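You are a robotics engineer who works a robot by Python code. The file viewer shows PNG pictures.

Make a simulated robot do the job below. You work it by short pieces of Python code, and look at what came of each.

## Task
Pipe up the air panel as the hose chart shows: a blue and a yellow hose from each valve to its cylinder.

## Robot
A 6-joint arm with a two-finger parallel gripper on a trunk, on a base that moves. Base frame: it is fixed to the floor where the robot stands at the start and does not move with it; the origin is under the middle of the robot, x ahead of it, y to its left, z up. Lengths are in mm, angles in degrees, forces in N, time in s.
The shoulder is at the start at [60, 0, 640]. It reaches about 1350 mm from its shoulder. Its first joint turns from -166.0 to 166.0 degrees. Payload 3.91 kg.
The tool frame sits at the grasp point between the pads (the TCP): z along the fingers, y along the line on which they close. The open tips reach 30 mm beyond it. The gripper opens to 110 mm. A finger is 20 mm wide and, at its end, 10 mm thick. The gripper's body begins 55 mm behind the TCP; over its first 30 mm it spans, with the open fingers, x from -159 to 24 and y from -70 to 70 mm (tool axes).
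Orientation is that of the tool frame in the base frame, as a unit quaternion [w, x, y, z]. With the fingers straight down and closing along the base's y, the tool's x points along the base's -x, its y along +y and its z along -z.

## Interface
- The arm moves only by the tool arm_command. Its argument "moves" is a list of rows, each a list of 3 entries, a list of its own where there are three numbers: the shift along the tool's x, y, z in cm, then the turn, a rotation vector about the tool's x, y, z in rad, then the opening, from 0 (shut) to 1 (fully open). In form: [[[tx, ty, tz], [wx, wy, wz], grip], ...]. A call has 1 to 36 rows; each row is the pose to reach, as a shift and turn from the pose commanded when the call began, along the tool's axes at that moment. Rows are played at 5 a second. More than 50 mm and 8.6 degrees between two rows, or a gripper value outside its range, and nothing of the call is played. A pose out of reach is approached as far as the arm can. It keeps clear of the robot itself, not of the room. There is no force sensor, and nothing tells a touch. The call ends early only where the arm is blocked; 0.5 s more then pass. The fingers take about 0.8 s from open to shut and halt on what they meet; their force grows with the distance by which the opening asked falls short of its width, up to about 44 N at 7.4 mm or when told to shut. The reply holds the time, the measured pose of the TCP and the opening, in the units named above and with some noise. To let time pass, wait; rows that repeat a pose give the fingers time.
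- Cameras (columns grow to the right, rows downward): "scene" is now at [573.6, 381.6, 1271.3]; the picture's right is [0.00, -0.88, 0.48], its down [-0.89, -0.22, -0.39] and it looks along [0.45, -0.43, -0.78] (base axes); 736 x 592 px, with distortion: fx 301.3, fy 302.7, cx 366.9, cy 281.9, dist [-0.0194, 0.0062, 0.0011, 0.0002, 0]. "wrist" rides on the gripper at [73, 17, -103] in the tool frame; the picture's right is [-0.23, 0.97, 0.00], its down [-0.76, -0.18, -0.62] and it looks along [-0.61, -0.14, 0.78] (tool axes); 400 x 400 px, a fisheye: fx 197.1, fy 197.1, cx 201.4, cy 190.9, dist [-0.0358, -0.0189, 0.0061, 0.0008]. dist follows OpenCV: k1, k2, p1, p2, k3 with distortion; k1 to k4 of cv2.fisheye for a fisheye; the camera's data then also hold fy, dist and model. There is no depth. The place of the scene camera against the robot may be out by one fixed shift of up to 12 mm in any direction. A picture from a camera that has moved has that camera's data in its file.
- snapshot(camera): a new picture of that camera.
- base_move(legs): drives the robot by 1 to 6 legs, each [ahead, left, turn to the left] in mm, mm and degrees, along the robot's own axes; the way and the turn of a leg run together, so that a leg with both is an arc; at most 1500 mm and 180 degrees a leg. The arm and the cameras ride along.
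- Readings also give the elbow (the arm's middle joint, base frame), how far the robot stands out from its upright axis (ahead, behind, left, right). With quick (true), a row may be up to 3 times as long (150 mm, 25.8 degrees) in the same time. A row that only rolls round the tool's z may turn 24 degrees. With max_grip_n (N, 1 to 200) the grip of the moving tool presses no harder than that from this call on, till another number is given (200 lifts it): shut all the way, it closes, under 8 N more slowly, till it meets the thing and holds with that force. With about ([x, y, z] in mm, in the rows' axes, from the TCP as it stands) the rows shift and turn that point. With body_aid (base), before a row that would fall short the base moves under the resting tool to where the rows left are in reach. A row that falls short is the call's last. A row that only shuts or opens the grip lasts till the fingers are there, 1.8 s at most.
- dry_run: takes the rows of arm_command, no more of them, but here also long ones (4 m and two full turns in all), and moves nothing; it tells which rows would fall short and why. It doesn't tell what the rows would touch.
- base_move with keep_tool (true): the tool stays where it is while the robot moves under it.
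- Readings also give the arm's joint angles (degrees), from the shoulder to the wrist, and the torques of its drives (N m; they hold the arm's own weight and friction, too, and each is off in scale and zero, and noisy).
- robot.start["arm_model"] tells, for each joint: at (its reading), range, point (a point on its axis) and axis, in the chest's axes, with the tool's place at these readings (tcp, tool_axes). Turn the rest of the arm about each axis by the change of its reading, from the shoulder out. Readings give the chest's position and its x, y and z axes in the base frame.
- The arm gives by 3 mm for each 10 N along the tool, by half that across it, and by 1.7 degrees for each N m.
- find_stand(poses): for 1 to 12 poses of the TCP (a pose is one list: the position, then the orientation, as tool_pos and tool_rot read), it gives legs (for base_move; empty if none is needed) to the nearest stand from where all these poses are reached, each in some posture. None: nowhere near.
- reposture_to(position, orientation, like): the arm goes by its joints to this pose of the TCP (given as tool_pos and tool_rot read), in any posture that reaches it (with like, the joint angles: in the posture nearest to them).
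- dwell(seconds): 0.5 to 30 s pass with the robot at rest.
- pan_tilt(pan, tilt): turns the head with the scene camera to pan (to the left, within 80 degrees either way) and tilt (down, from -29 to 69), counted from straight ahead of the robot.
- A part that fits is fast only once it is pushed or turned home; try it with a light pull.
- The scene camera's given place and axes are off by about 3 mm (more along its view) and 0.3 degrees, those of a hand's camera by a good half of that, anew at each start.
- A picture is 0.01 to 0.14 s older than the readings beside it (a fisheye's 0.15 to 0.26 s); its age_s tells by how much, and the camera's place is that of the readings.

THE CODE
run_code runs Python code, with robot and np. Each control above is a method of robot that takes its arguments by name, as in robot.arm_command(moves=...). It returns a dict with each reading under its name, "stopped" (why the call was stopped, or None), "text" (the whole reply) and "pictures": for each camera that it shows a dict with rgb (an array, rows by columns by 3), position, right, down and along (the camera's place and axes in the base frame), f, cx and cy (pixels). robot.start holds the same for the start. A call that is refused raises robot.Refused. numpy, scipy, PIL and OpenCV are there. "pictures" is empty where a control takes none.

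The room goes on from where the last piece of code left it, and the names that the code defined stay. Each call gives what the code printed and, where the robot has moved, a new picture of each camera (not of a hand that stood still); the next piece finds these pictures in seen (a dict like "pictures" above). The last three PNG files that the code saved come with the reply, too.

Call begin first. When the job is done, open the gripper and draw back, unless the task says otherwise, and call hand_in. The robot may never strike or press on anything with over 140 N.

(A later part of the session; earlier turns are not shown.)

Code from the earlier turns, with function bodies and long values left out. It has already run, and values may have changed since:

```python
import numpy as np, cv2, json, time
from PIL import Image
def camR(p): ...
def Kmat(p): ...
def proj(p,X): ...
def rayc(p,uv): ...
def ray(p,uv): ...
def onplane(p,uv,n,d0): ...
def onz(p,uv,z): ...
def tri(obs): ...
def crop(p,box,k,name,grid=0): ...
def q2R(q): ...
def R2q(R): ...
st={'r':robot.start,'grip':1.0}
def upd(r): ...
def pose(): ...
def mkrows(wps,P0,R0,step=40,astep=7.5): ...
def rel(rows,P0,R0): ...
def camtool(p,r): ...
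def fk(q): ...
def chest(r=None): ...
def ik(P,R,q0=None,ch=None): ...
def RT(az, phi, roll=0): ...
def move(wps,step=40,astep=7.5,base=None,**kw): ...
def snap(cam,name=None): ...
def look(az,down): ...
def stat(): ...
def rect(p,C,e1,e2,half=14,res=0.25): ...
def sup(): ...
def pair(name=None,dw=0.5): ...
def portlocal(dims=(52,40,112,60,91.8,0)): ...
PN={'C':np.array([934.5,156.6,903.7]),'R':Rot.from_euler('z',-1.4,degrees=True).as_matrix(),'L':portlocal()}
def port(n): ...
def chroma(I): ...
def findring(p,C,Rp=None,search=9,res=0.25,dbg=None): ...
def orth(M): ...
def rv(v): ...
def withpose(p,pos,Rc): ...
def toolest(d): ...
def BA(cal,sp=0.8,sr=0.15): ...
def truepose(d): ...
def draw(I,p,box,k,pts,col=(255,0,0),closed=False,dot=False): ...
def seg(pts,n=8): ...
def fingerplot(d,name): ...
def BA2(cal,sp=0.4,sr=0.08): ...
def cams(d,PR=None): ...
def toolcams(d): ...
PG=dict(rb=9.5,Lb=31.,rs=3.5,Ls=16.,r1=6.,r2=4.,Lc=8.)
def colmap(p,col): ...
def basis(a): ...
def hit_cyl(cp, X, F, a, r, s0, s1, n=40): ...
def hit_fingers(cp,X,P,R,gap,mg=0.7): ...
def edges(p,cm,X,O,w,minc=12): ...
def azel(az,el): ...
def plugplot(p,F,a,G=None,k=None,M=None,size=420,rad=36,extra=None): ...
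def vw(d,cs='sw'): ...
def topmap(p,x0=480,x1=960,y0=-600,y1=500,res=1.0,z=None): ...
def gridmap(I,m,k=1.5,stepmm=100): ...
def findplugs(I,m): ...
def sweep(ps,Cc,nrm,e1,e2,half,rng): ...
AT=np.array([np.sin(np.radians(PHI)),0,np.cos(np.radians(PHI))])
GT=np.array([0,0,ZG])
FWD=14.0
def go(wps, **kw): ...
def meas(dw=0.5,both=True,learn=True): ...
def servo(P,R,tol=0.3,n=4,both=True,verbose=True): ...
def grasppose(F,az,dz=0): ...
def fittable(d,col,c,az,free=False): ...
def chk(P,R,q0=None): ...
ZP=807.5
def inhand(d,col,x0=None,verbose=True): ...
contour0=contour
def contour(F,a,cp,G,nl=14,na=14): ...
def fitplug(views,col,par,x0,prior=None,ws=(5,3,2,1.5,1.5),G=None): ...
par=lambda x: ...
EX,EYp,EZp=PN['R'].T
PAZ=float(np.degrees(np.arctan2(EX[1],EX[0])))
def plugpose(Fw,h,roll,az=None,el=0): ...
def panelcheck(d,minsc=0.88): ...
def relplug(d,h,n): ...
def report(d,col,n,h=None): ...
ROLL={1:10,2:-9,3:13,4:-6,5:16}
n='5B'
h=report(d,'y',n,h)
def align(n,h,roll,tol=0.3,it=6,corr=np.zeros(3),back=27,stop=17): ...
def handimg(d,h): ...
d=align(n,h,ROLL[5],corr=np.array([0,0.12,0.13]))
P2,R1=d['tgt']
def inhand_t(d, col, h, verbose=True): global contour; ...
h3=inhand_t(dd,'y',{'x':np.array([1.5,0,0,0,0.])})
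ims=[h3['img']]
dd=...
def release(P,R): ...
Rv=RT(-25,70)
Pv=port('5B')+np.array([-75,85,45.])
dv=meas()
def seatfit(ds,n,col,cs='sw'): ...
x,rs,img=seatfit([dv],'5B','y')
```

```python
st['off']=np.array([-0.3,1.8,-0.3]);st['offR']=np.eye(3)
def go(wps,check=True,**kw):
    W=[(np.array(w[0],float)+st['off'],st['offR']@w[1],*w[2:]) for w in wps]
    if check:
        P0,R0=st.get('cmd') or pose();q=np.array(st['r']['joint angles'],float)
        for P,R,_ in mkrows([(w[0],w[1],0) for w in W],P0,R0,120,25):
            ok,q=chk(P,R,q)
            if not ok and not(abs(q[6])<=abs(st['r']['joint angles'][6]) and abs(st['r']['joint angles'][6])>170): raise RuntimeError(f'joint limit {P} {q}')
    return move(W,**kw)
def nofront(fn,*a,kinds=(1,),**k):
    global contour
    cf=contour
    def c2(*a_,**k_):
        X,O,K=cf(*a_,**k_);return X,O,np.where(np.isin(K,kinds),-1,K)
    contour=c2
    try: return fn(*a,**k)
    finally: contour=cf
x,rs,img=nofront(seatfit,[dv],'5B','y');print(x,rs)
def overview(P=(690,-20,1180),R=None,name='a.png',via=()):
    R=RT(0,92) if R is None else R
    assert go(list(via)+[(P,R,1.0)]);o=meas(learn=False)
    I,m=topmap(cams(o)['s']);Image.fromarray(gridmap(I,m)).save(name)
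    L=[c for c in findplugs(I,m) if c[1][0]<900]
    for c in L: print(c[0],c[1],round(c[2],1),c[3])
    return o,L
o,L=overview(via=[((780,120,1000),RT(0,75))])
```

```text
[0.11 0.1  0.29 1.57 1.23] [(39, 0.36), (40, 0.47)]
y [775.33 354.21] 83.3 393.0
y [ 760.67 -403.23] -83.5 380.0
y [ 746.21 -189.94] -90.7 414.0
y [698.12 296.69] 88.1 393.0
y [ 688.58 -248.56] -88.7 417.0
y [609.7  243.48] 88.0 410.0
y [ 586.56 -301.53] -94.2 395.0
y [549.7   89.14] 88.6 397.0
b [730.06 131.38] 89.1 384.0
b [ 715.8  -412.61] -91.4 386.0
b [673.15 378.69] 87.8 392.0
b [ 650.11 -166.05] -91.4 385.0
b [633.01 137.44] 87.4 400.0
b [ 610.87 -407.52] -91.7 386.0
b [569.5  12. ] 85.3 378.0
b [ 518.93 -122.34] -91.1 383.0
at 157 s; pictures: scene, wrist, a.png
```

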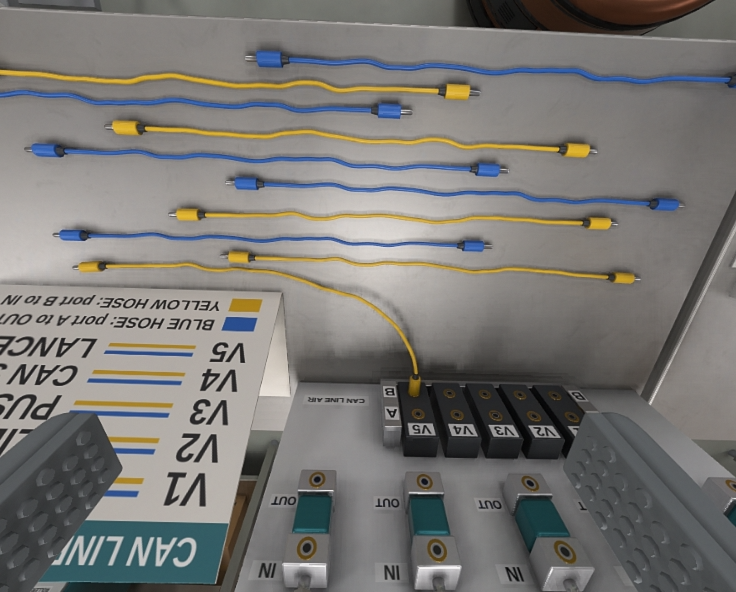

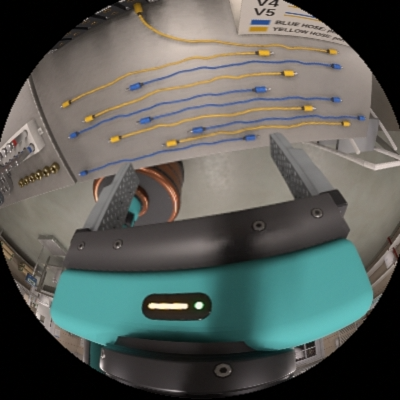

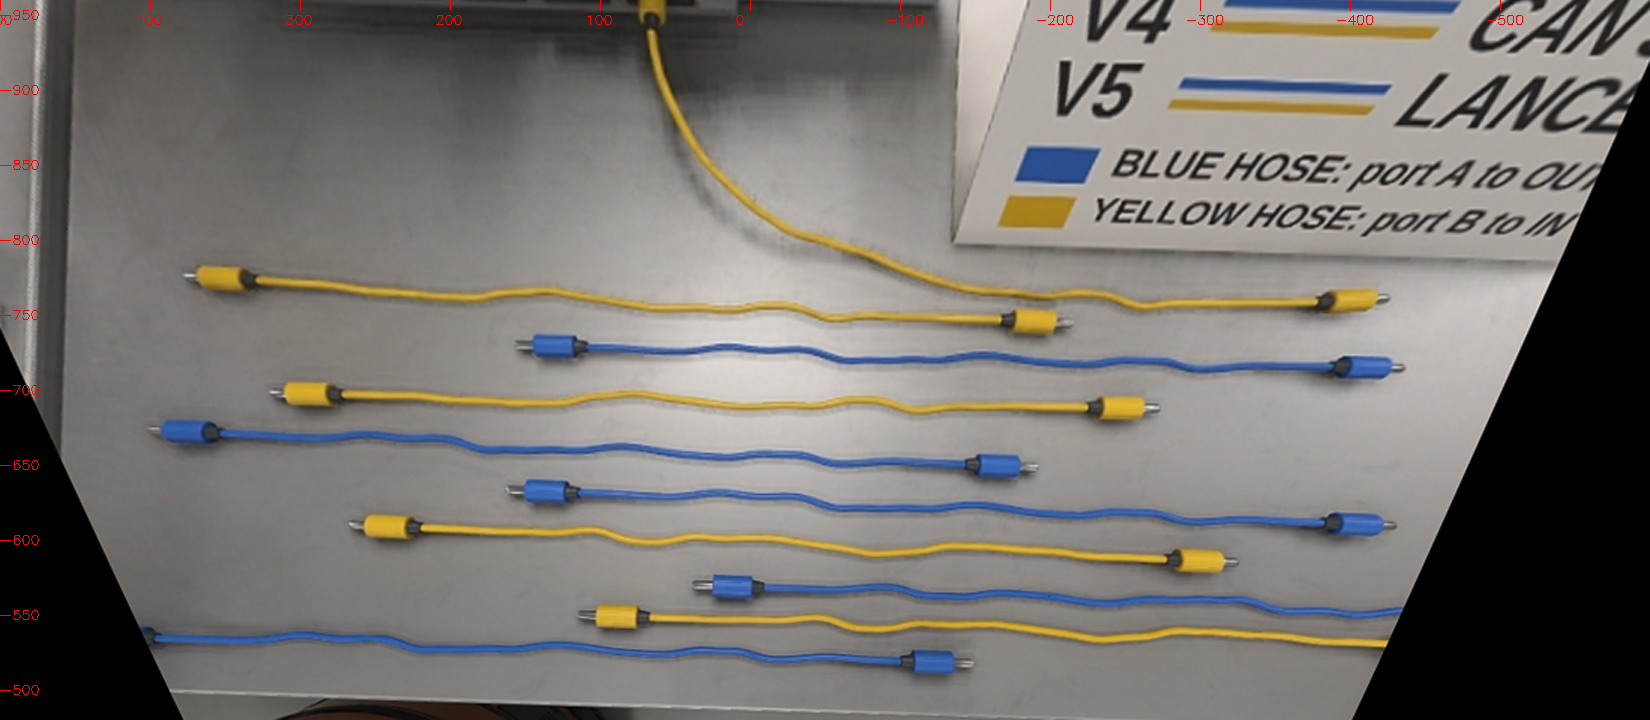

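```python
def colmap(p,col):
    I=p['rgb'].astype(np.float32)
    return (0.55*I[...,0]+0.45*I[...,1]-I[...,2]) if col=='y' else (I[...,2]-0.4*I[...,0]-0.6*I[...,1])
def hover(col,c,az,via=(),gap=24):
    c=np.array(c,float);P,R=grasppose(np.r_[c+13*azel(az,0)[:2],ZP],az,45)
    assert go(list(via)+[(P+[0,0,70],R,0.33),(P,R)]);d=meas()
    x,img=fittable(d,col,c,az,True);st['hov']=d
    return x,img
def grab(col,x,gap=24,side=0.,lift=60):
    F=np.r_[x[:2],ZP];az=x[3];assert abs(x[2]-ZP)<1.2 and abs(x[4])<3.5,'plug not flat'
    P,R=grasppose(F,az);P=P+side*azel(az+90,0)
    assert go([(P+[0,0,22],R,gap/110)]) and go([(P+[0,0,14],R)],step=5);d=meas(both=False)
    assert go([(P+[0,0,0.3],R)],step=5);d=meas(learn=False);e=d['TP']-P;print('  grasp err',e)
    if e[2]>0.9 and e[2]<2.0:
        assert go([(P+[0,0,0.6-e[2]],R)],step=5);d=meas(learn=False);P=P+[0,0,0.3-e[2]];print('  again',d['TP'][2]-P[2]+0.3-e[2])
    st['low']=d
    assert e[2]<2.0 and np.hypot(e[0],e[1])<2.5,'fingers not down'
    assert go([(P+[0,0,0.3],R,0.0)])
    assert go([(P+[0,0,8],R),(P+[0,0,lift],R)],step=15);d=meas();h=inhand(d,col)
    assert 12<d['gap']<14.5 and abs(h['x'][2])<2.2 and abs(h['x'][4])<6,'odd grasp'
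    return h
def corr_of(d):
    o=[v for v in panelcheck(d) if v[0]=='s']
    if not o: return None
    m=np.median([v[2:] for v in o],0);print('   rings',len(o),m);return m[0]*EYp+m[1]*EZp
def plugin(n,col,h,roll,via=(),up=22):
    Pb,Rb=plugpose(port(n)-42*EX+[0,0,up],h,roll)
    assert go(list(via)+[(Pb,Rb)],step=25,astep=6);d=meas();h=inhand(d,col,h['x']);st['h']=h
    assert h['rs'][0][0]>35 and h['rs'][0][1]<0.9 and abs(h['x'][4])<6,'in-hand fit poor'
    c=corr_of(d);c=st.get('corr',np.zeros(3)) if c is None else c;assert np.linalg.norm(c)<1.5;st['corr']=c
    d=align(n,h,roll,corr=c,tol=0.35);assert np.hypot(*d['e'][1:])<0.6
    P2,R1=d['tgt'];x0=d['e'][0]-17;st['ins']=(P2,R1,h,x0);ims=[h['img'],handimg(d,h)]
    assert go([(P2+8*EX,R1)],step=2);dd=meas(learn=False);Fl,Tl,an=relplug(dd,h,n);lag=x0+8-Fl[0];print('   in 5: lag',round(lag,2),Tl)
    st['ims']=ims
    assert lag<1.6,'stem did not enter'
    for adv in (22.5-x0-17,24.5-x0-17,26-x0-17):
        assert go([(P2+adv*EX,R1)],step=2);dd=meas(learn=False);Fl,Tl,an=relplug(dd,h,n);lag=x0+adv-Fl[0];print('   push: lag',round(lag,2),'F',Fl,an,dd['tq'][5])
        if Fl[0]>-0.4 and lag>4.6: break
    ims.append(handimg(dd,h));assert -0.6<Fl[0]<1.5,'not home'
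    release(P2+(0.6-x0)*EX,R1)
    dv=meas(learn=False);x,rs,img=nofront(seatfit,[dv],n,col);print('   seat',x,rs);ims.append(img)
    Image.fromarray(np.hstack([np.vstack(ims[:2]),np.vstack(ims[2:])])).save('b.png');done.append(n);return dv
done=['5B']
def carry(h,n,az0,zt=None):
    # waypoints from the present place to above and in front of the port
    P,R=pose();F0=P+R@h['F'];F1=port(n)-80*EX+[0,0,30]
    Fm=(F0+F1)/2;Fm[2]=max(F1[2],F0[2])
    return [plugpose(Fm,h,0,(az0+PAZ)/2),plugpose(F1,h,0)]
x,img=hover('y',(775.3,354),83.3,via=[((720,200,1050),RT(45,80))]);Image.fromarray(img).save('a.png')
h=grab('y',x)
dv=plugin('1B','y',h,ROLL[1],via=carry(h,'1B',x[3]))
```

```text
plug [775.86 362.7  807.61  87.12   1.02] [(70, 0.31), (74, 0.21)] [0.03 0.07 0.05 0.12 0.33]
  grasp err [0.67 0.05 0.78]
in hand fwd,left,up,yaw,pitch [-0.13  0.25 -0.62 -0.29 -0.13] [(66, 0.45), (32, 0.4)] gap 12.9
in hand fwd,left,up,yaw,pitch [-0.05 -0.01 -0.68 -0.18 -0.04] [(76, 0.5), (37, 0.34)] gap 12.9
   rings 2 [0.38 0.18]
   tip err [ 0.89 -0.45  0.64] ang [-0.01  0.15]
   tip err [-0.21 -0.67  0.33] ang [-0.    0.15]
   tip err [-0.44  0.32  0.03] ang [-0.    0.15]
   in 5: lag 0.1 [4.46 0.24 0.26]
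   push: lag 5.33 F [0.17 0.19 0.37] [ 0.23 -1.06] -3.18
   seat [-2.44  0.17  0.97  0.15  0.21] [(74, 0.16), (32, 0.31)]
at 190 s; pictures: scene, wrist, a.png, b.png
```

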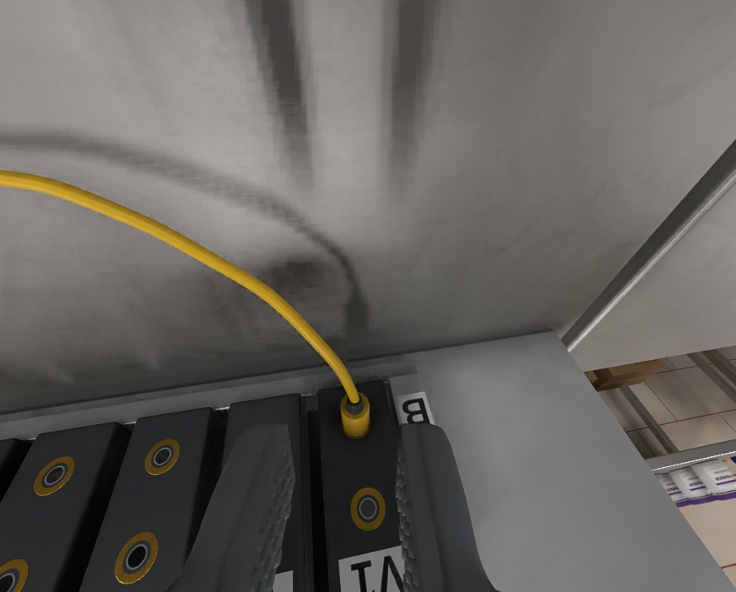

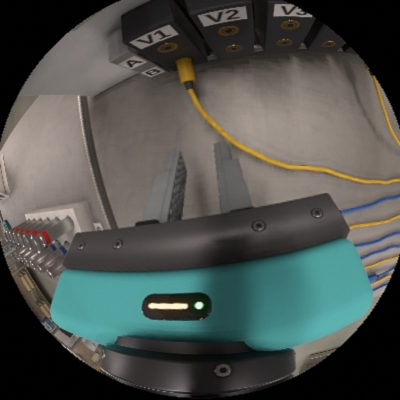

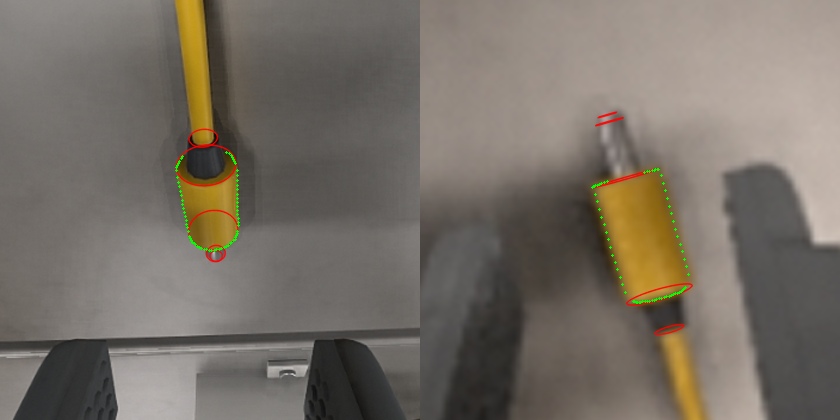

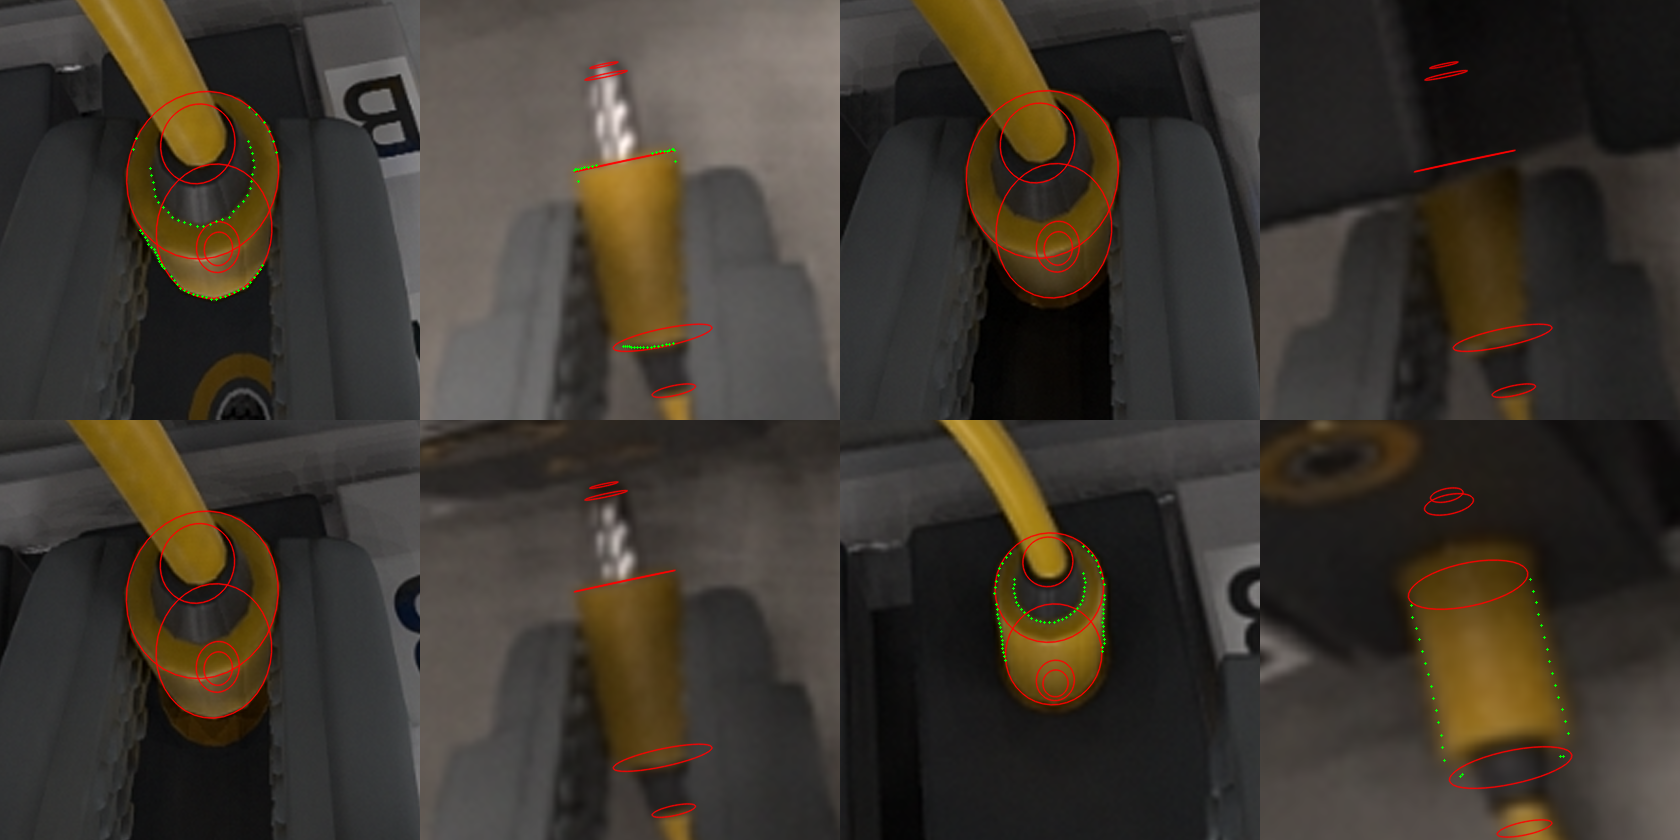

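```python
def contour(F,a,cp,G,nl=14,na=14):
    X,O,K=contour0(F,a,cp,G,nl,na)
    v=cp-F;vs=v@a;vp=v-vs*a;D=np.linalg.norm(vp);e1=vp/D;e2=np.cross(a,e1)
    tt=np.linspace(-105,105,30);t=np.radians(tt);n_=np.cos(t)[:,None]*e1+np.sin(t)[:,None]*e2
    k=-(vs+G['Lb'])/D;use=np.abs(tt)<(106 if k>1.5 else 50 if k>0.1 else -1)
    return np.vstack([X,F-G['Lb']*a+G['r1']*n_]),np.vstack([O,-n_]),np.r_[K,np.where(use,3,-1)]
x,rs,img=nofront(seatfit,[dv],'1B','y');print(x,rs);Image.fromarray(img).save('b.png')
o,L=overview(via=[((780,200,1000),RT(0,75))])
```

```text
[-0.09  0.21  0.55  0.08  1.05] [(72, 0.29), (47, 0.27)]
y [ 760.68 -402.7 ] -84.2 401.0
y [ 733.21 -186.36] -93.3 412.0
y [698.12 296.69] 88.1 393.0
y [ 688.77 -248.59] -91.2 399.0
y [609.7  243.48] 88.0 410.0
y [ 586.56 -301.53] -94.0 397.0
y [549.8   89.27] 87.8 399.0
b [730.06 131.88] 89.0 369.0
b [ 715.61 -412.89] -89.7 371.0
b [673.05 378.65] 86.8 379.0
b [ 650. -166.] -90.0 373.0
b [633.06 137.38] 89.1 384.0
b [ 610.85 -407.27] -91.9 379.0
b [569.63  12.16] 86.8 361.0
b [ 518.99 -122.19] -90.3 378.0
at 193 s; pictures: scene, wrist, b.png, a.png
```

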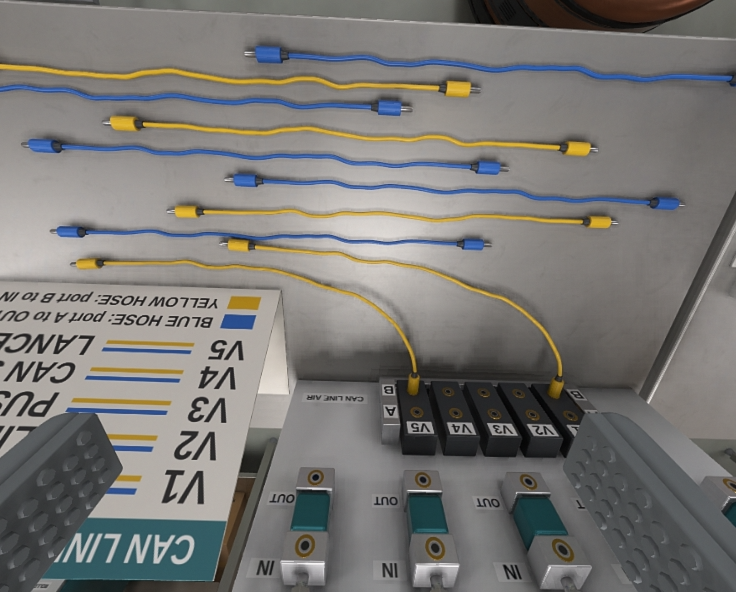

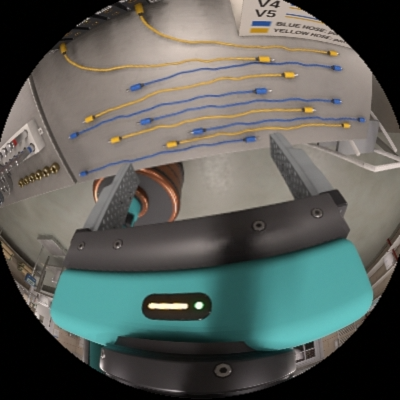

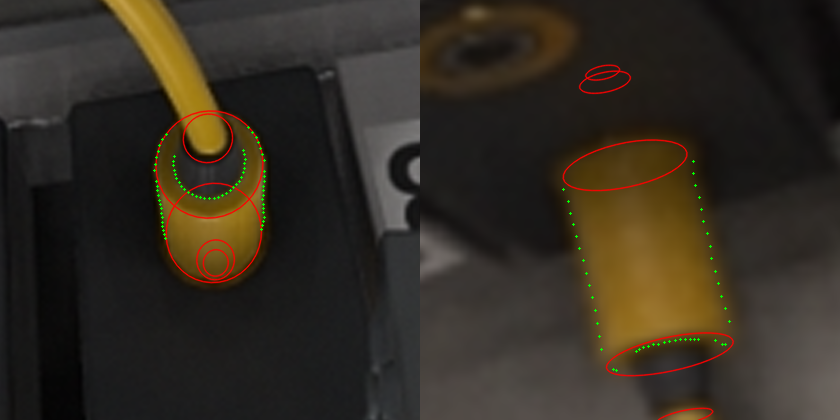

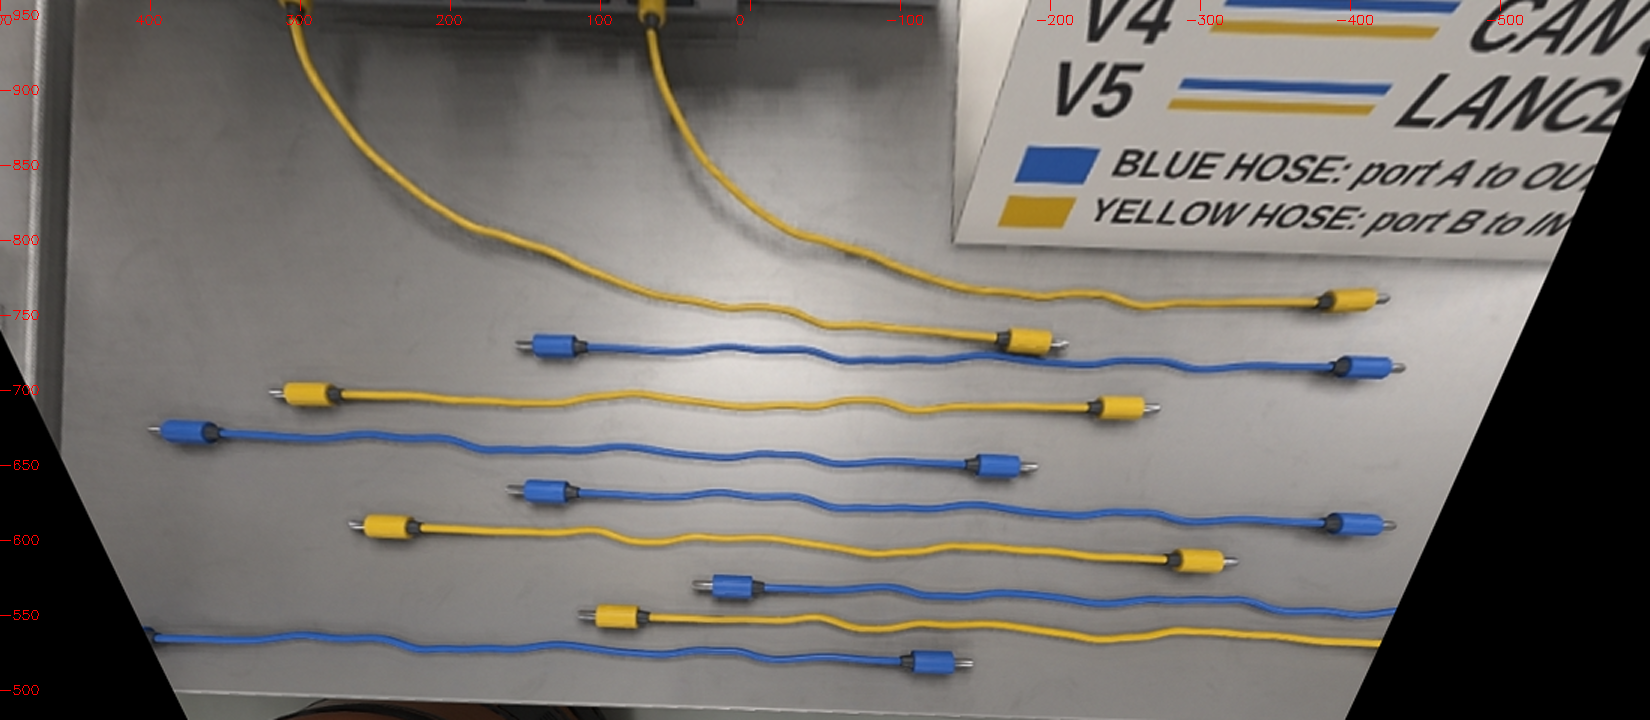

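```python
x,img=hover('b',(730,131.9),88.5,via=[((700,80,1050),RT(45,80))]);Image.fromarray(img).save('a.png')
h=grab('b',x,lift=80)
dv=plugin('5A','b',h,ROLL[5],via=carry(h,'5A',x[3]),up=16)
o,L=overview(via=[((780,60,1020),RT(0,75))],name='c.png')
```

```text
plug [730.66 142.67 807.6   88.34  -0.18] [(84, 0.32), (74, 0.29)] [0.03 0.07 0.05 0.1  0.11]
  grasp err [ 0.72 -0.25  0.46]
in hand fwd,left,up,yaw,pitch [ 0.44  0.27 -0.4  -0.2   0.24] [(64, 0.43), (39, 0.46)] gap 13.3
in hand fwd,left,up,yaw,pitch [ 0.51  0.02 -0.44 -0.11  0.39] [(75, 0.45), (40, 0.31)] gap 13.2
   rings 6 [0.17 0.1 ]
   tip err [-1.08 -0.65  0.37] ang [-0.21  0.27]
   tip err [-0.33  0.77 -0.64] ang [-0.21  0.27]
   tip err [-0.5  -0.03  0.47] ang [-0.21  0.27]
   tip err [ 0.6   0.1  -0.03] ang [-0.21  0.27]
   in 5: lag 1.39 [4.21 0.1  0.19]
   push: lag 5.33 F [0.17 0.03 0.36] [ 0.28 -0.94] -2.88
   seat [-0.24  0.24 -0.27  0.44 -0.77] [(74, 0.26), (50, 0.27)]
Traceback (most recent call last):
  File "code45", line 5, in <module>
    o,L=overview(via=[((780,60,1020),RT(0,75))],name='c.png')
        ~~~~~~~~^^^^^^^^^^^^^^^^^^^^^^^^^^^^^^^^^^^^^^^^^^^^^
  File "code42", line 22, in overview
    assert go(list(via)+[(P,R,1.0)]);o=meas(learn=False)
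           ~~^^^^^^^^^^^^^^^^^^^^^^^
  File "code42", line 9, in go
    if not ok and not(abs(q[6])<=abs(st['r']['joint angles'][6]) and abs(st['r']['joint angles'][6])>170): raise RuntimeError(f'joint limit {P} {q}')
                                                                                                           ^^^^^^^^^^^^^^^^^^^^^^^^^^^^^^^^^^^^^^^^^^
RuntimeError: joint limit [ 689.18  -18.03 1179.73] [ 44.57  29.42   0.    37.72  -1.57 114.16 135.  ]
at 226 s; pictures: scene, wrist, a.png, b.png
```

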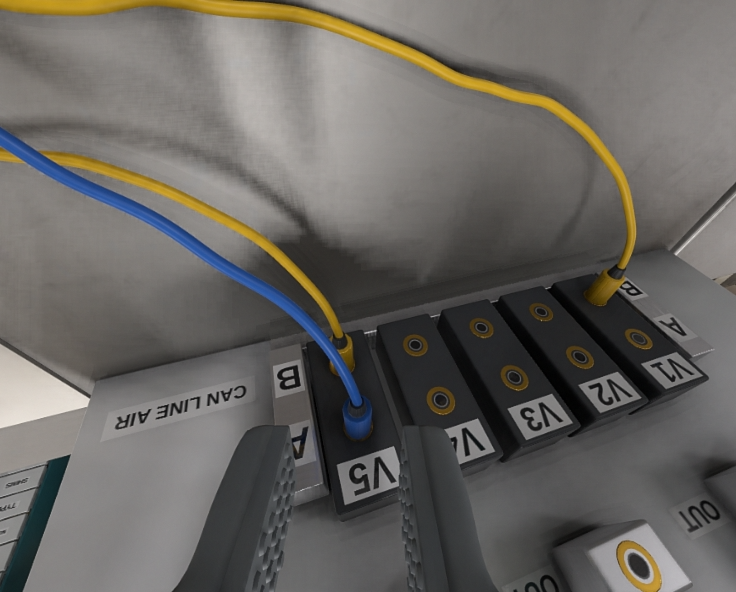

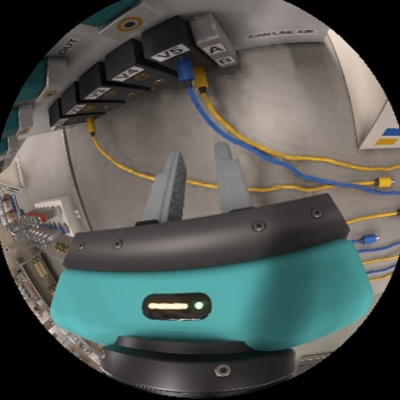

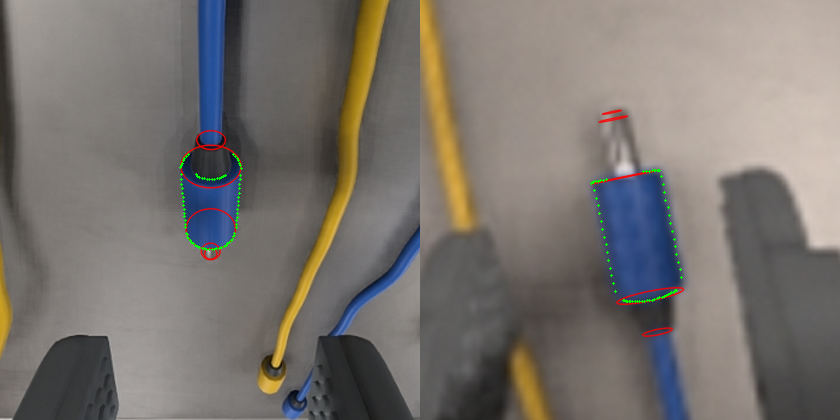

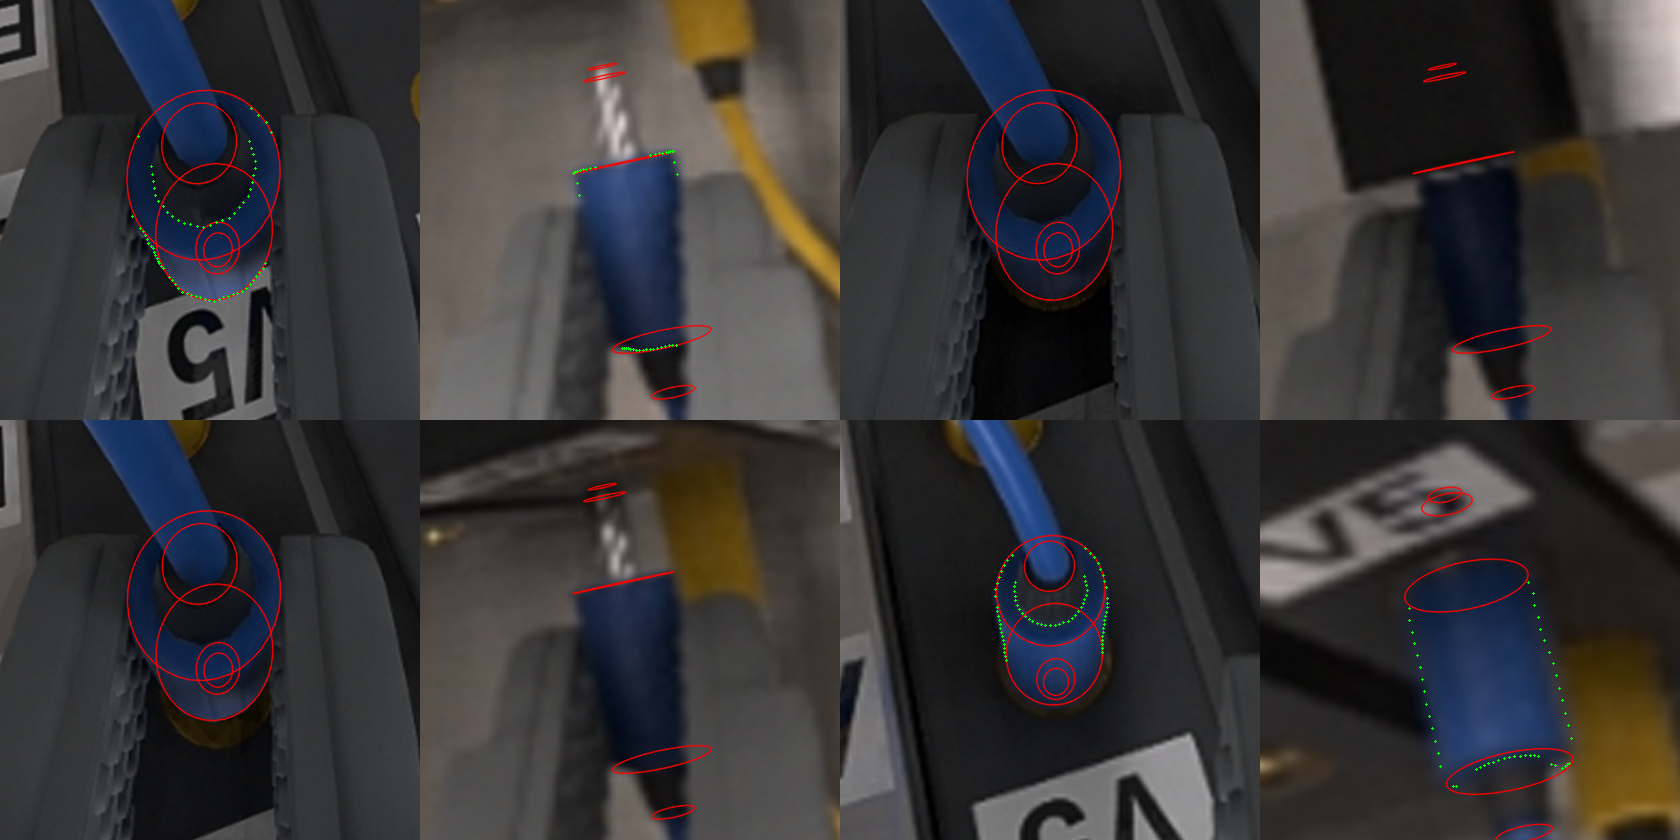

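```python
def overview(P=(690,-20,1170),R=None,name='c.png',via=(),show=True):
    R=RT(0,89) if R is None else R
    assert go(list(via)+[(P,R,1.0)]);o=meas(learn=False)
    I,m=topmap(cams(o)['s']);Image.fromarray(gridmap(I,m)).save(name)
    L=[c for c in findplugs(I,m) if c[1][0]<900]
    if show: print('; '.join(f'{c[0]} {c[1][0]:.0f},{c[1][1]:.0f} az{c[2]:.0f}' for c in L))
    return o,L
def plugin(n,col,h,roll,via=(),up=22,post=True):
    Pb,Rb=plugpose(port(n)-42*EX+[0,0,up],h,roll)
    assert go(list(via)+[(Pb,Rb)],step=25,astep=6);d=meas();h=inhand(d,col,h['x']);st['h']=h;st['pre']=d
    assert h['rs'][0][0]>35 and h['rs'][0][1]<0.9 and abs(h['x'][4])<6,'in-hand fit poor'
    c=corr_of(d);c=st.get('corr',np.zeros(3)) if c is None else c;assert np.linalg.norm(c)<1.5;st['corr']=c
    return pushin(n,col,h,roll,c)
def pushin(n,col,h,roll,c):
    d=align(n,h,roll,corr=c,tol=0.4);assert np.hypot(*d['e'][1:])<0.7
    P2,R1=d['tgt'];x0=d['e'][0]-17;st['ins']=(P2,R1,h,x0);ims=[h['img'],handimg(d,h)]
    assert go([(P2+(-8.5-x0)*EX,R1)],step=2);dd=meas(learn=False);Fl,Tl,an=relplug(dd,h,n);print('   tip in',Tl,dd['tq'][5])
    st['ims']=ims;st['last']=dd
    assert Tl[0]>3.2,'stem did not enter'
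    for tgt in (5.5,7.3,8.8):
        assert go([(P2+(tgt-x0)*EX,R1)],step=2);dd=meas(learn=False);Fl,Tl,an=relplug(dd,h,n);lag=tgt-Fl[0];print('   push: lag',round(lag,2),'F',Fl,an,dd['tq'][5])
        if Fl[0]>-0.4 and lag>4.6: break
    st['last']=dd;ims.append(handimg(dd,h));assert -0.6<Fl[0]<1.5,'not home'
    release(P2+(0.8-x0)*EX,R1)
    dv=meas(learn=False);x,rs,img=nofront(seatfit,[dv],n,col);print('   seat',x,rs);ims.append(img)
    Image.fromarray(np.hstack([np.vstack(ims[:2]),np.vstack(ims[2:])])).save('b.png');done.append(n);return dv
o,L=overview(via=[((780,60,1020),RT(0,75))],name='a.png')
x,img=hover('y',(698,296.5),88,via=[((680,200,1050),RT(45,80))])
h=grab('y',x,lift=70)
dv=plugin('2B','y',h,ROLL[2],via=carry(h,'2B',x[3]))
o,L=overview(via=[((780,160,1020),RT(0,75))])
```

```text
y 761,-403 az-83; y 747,-186 az-92; y 698,297 az86; y 689,-249 az-91; y 610,243 az88; y 587,-302 az-94; y 550,89 az88; b 701,-374 az-90; b 673,379 az86; b 650,-166 az-90; b 633,137 az88; b 611,-408 az-91; b 570,12 az86; b 519,-122 az-91
plug [698.51 305.48 807.56  88.99  -0.26] [(84, 0.31), (74, 0.26)] [0.03 0.07 0.05 0.1  0.12]
  grasp err [ 0.21 -0.92  0.28]
in hand fwd,left,up,yaw,pitch [ 1.16  0.24 -0.05 -0.16  0.27] [(62, 0.45), (34, 0.36)] gap 13.2
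in hand fwd,left,up,yaw,pitch [ 1.25 -0.01 -0.15 -0.09  0.35] [(68, 0.44), (40, 0.22)] gap 13.2
   rings 4 [0.11 0.06]
   tip err [-1.13 -0.05 -0.71] ang [0.06 0.06]
   tip err [ 0.16 -0.01  0.37] ang [0.06 0.05]
   tip in [4.23 0.2  0.28] -0.7
   push: lag 5.34 F [0.16 0.12 0.43] [ 0.12 -0.94] -3.13
   seat [-0.27  0.08  0.6   0.22  0.56] [(72, 0.35), (48, 0.24)]
y 761,-403 az-84; y 747,-186 az-92; y 684,-217 az-91; y 610,244 az88; y 587,-302 az-94; y 550,89 az88; b 702,-374 az-90; b 673,379 az86; b 650,-166 az-90; b 633,137 az88; b 611,-408 az-92; b 570,12 az85; b 519,-122 az-90
at 261 s; pictures: scene, wrist, a.png, b.png, c.png
```

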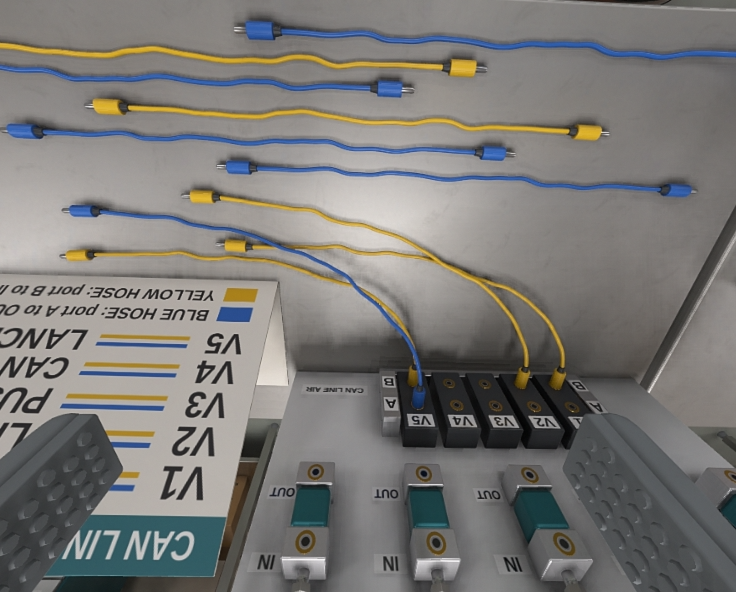

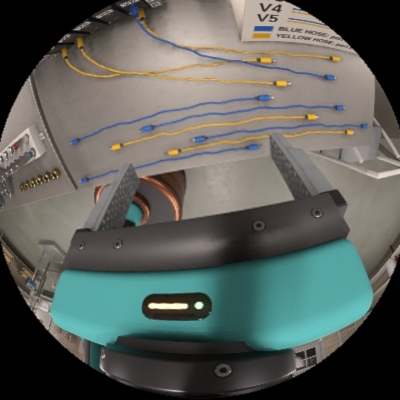

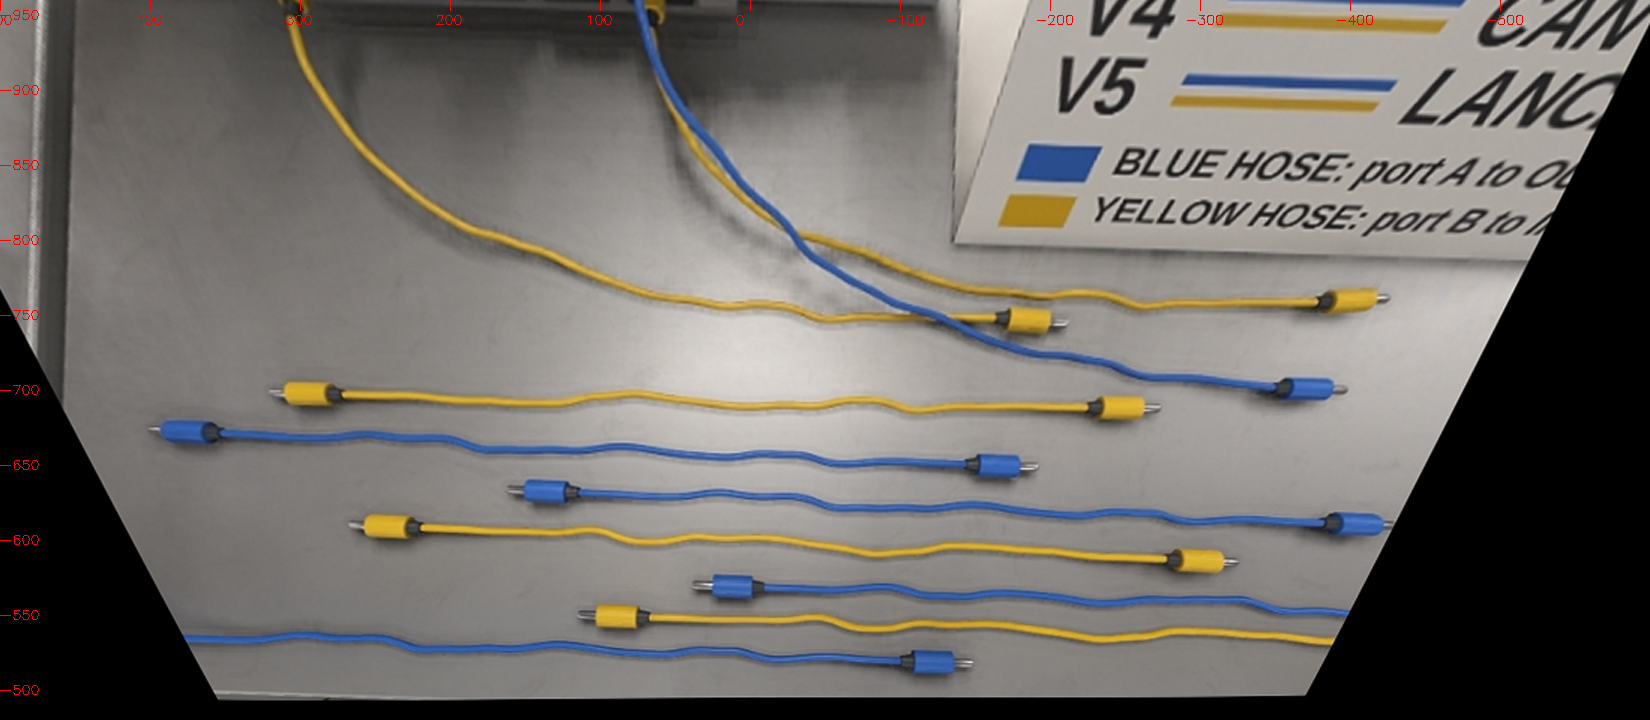

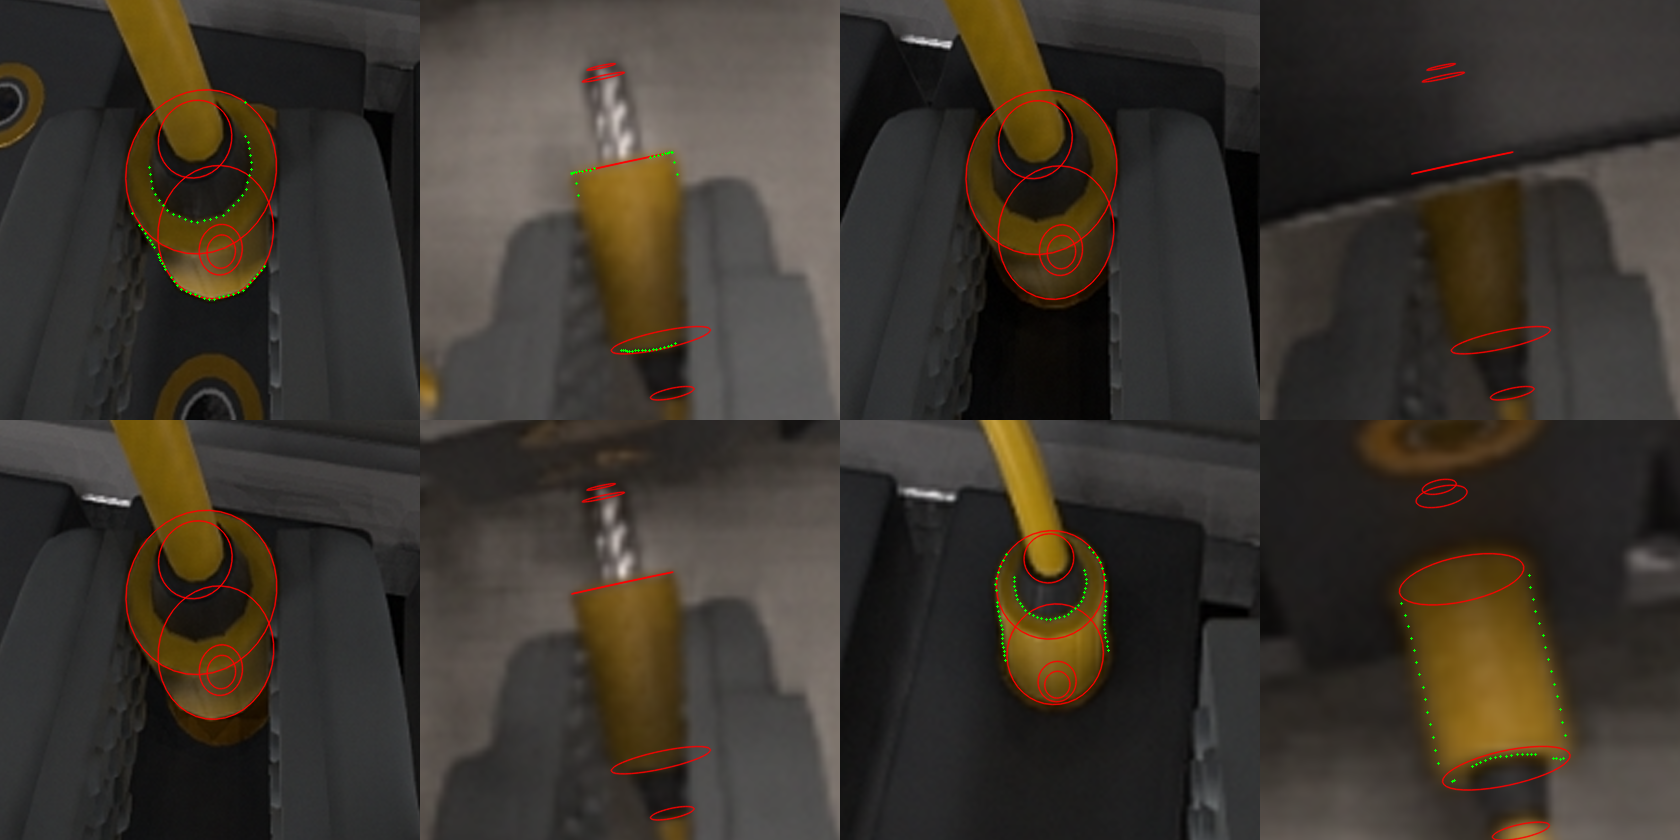

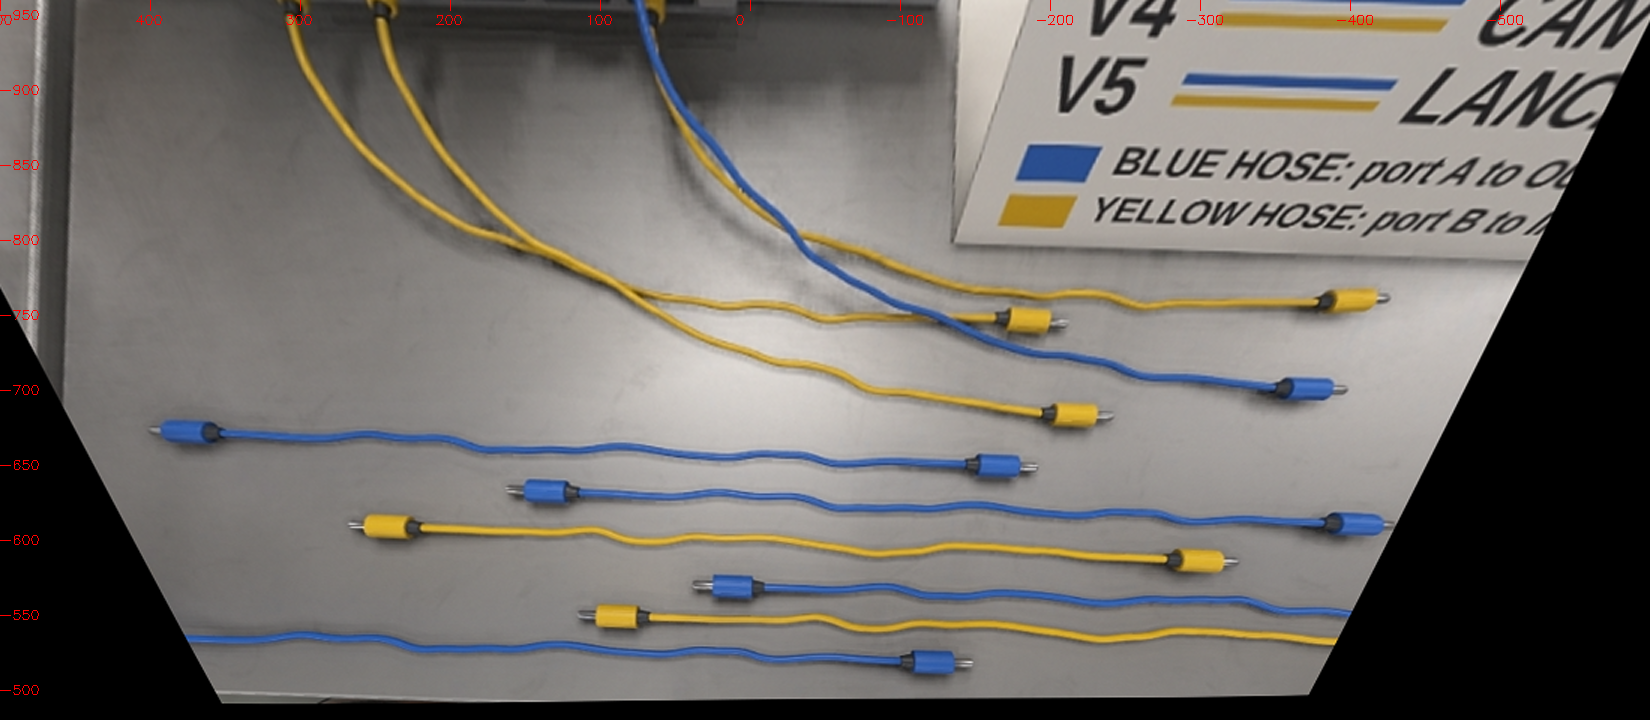

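```python
x,img=hover('b',(673,378.7),86.5,via=[((660,250,1050),RT(45,80))])
h=grab('b',x,lift=80)
dv=plugin('1A','b',h,ROLL[1],via=carry(h,'1A',x[3]),up=16)
o,L=overview(via=[((780,200,1030),RT(0,75))])
```

```text
plug [673.59 386.72 807.44  87.5    0.08] [(84, 0.4), (74, 0.34)] [0.03 0.07 0.05 0.11 0.12]
  grasp err [ 0.88 -0.04  0.31]
in hand fwd,left,up,yaw,pitch [ 0.04  0.27 -0.11 -0.2   0.12] [(65, 0.42), (34, 0.45)] gap 13.2
in hand fwd,left,up,yaw,pitch [ 0.09 -0.01 -0.2  -0.16  0.1 ] [(74, 0.5), (37, 0.31)] gap 13.2
   rings 3 [0.34 0.17]
   tip err [-0.9  -0.62  0.45] ang [0.19 0.01]
   tip err [-0.32  0.    0.16] ang [0.19 0.02]
   tip in [4.5  0.2  0.23] -0.73
   push: lag 5.36 F [0.14 0.21 0.33] [ 0.29 -1.06] -2.59
   seat [ 0.07  0.19  0.02  0.23 -0.26] [(74, 0.27), (53, 0.32)]
y 761,-403 az-83; y 747,-186 az-92; y 684,-217 az-93; y 610,244 az88; y 587,-302 az-94; y 550,90 az88; b 701,-374 az-89; b 649,-136 az-96; b 633,138 az90; b 611,-407 az-92; b 570,12 az86; b 519,-122 az-90
at 293 s; pictures: scene, wrist, b.png, c.png
```

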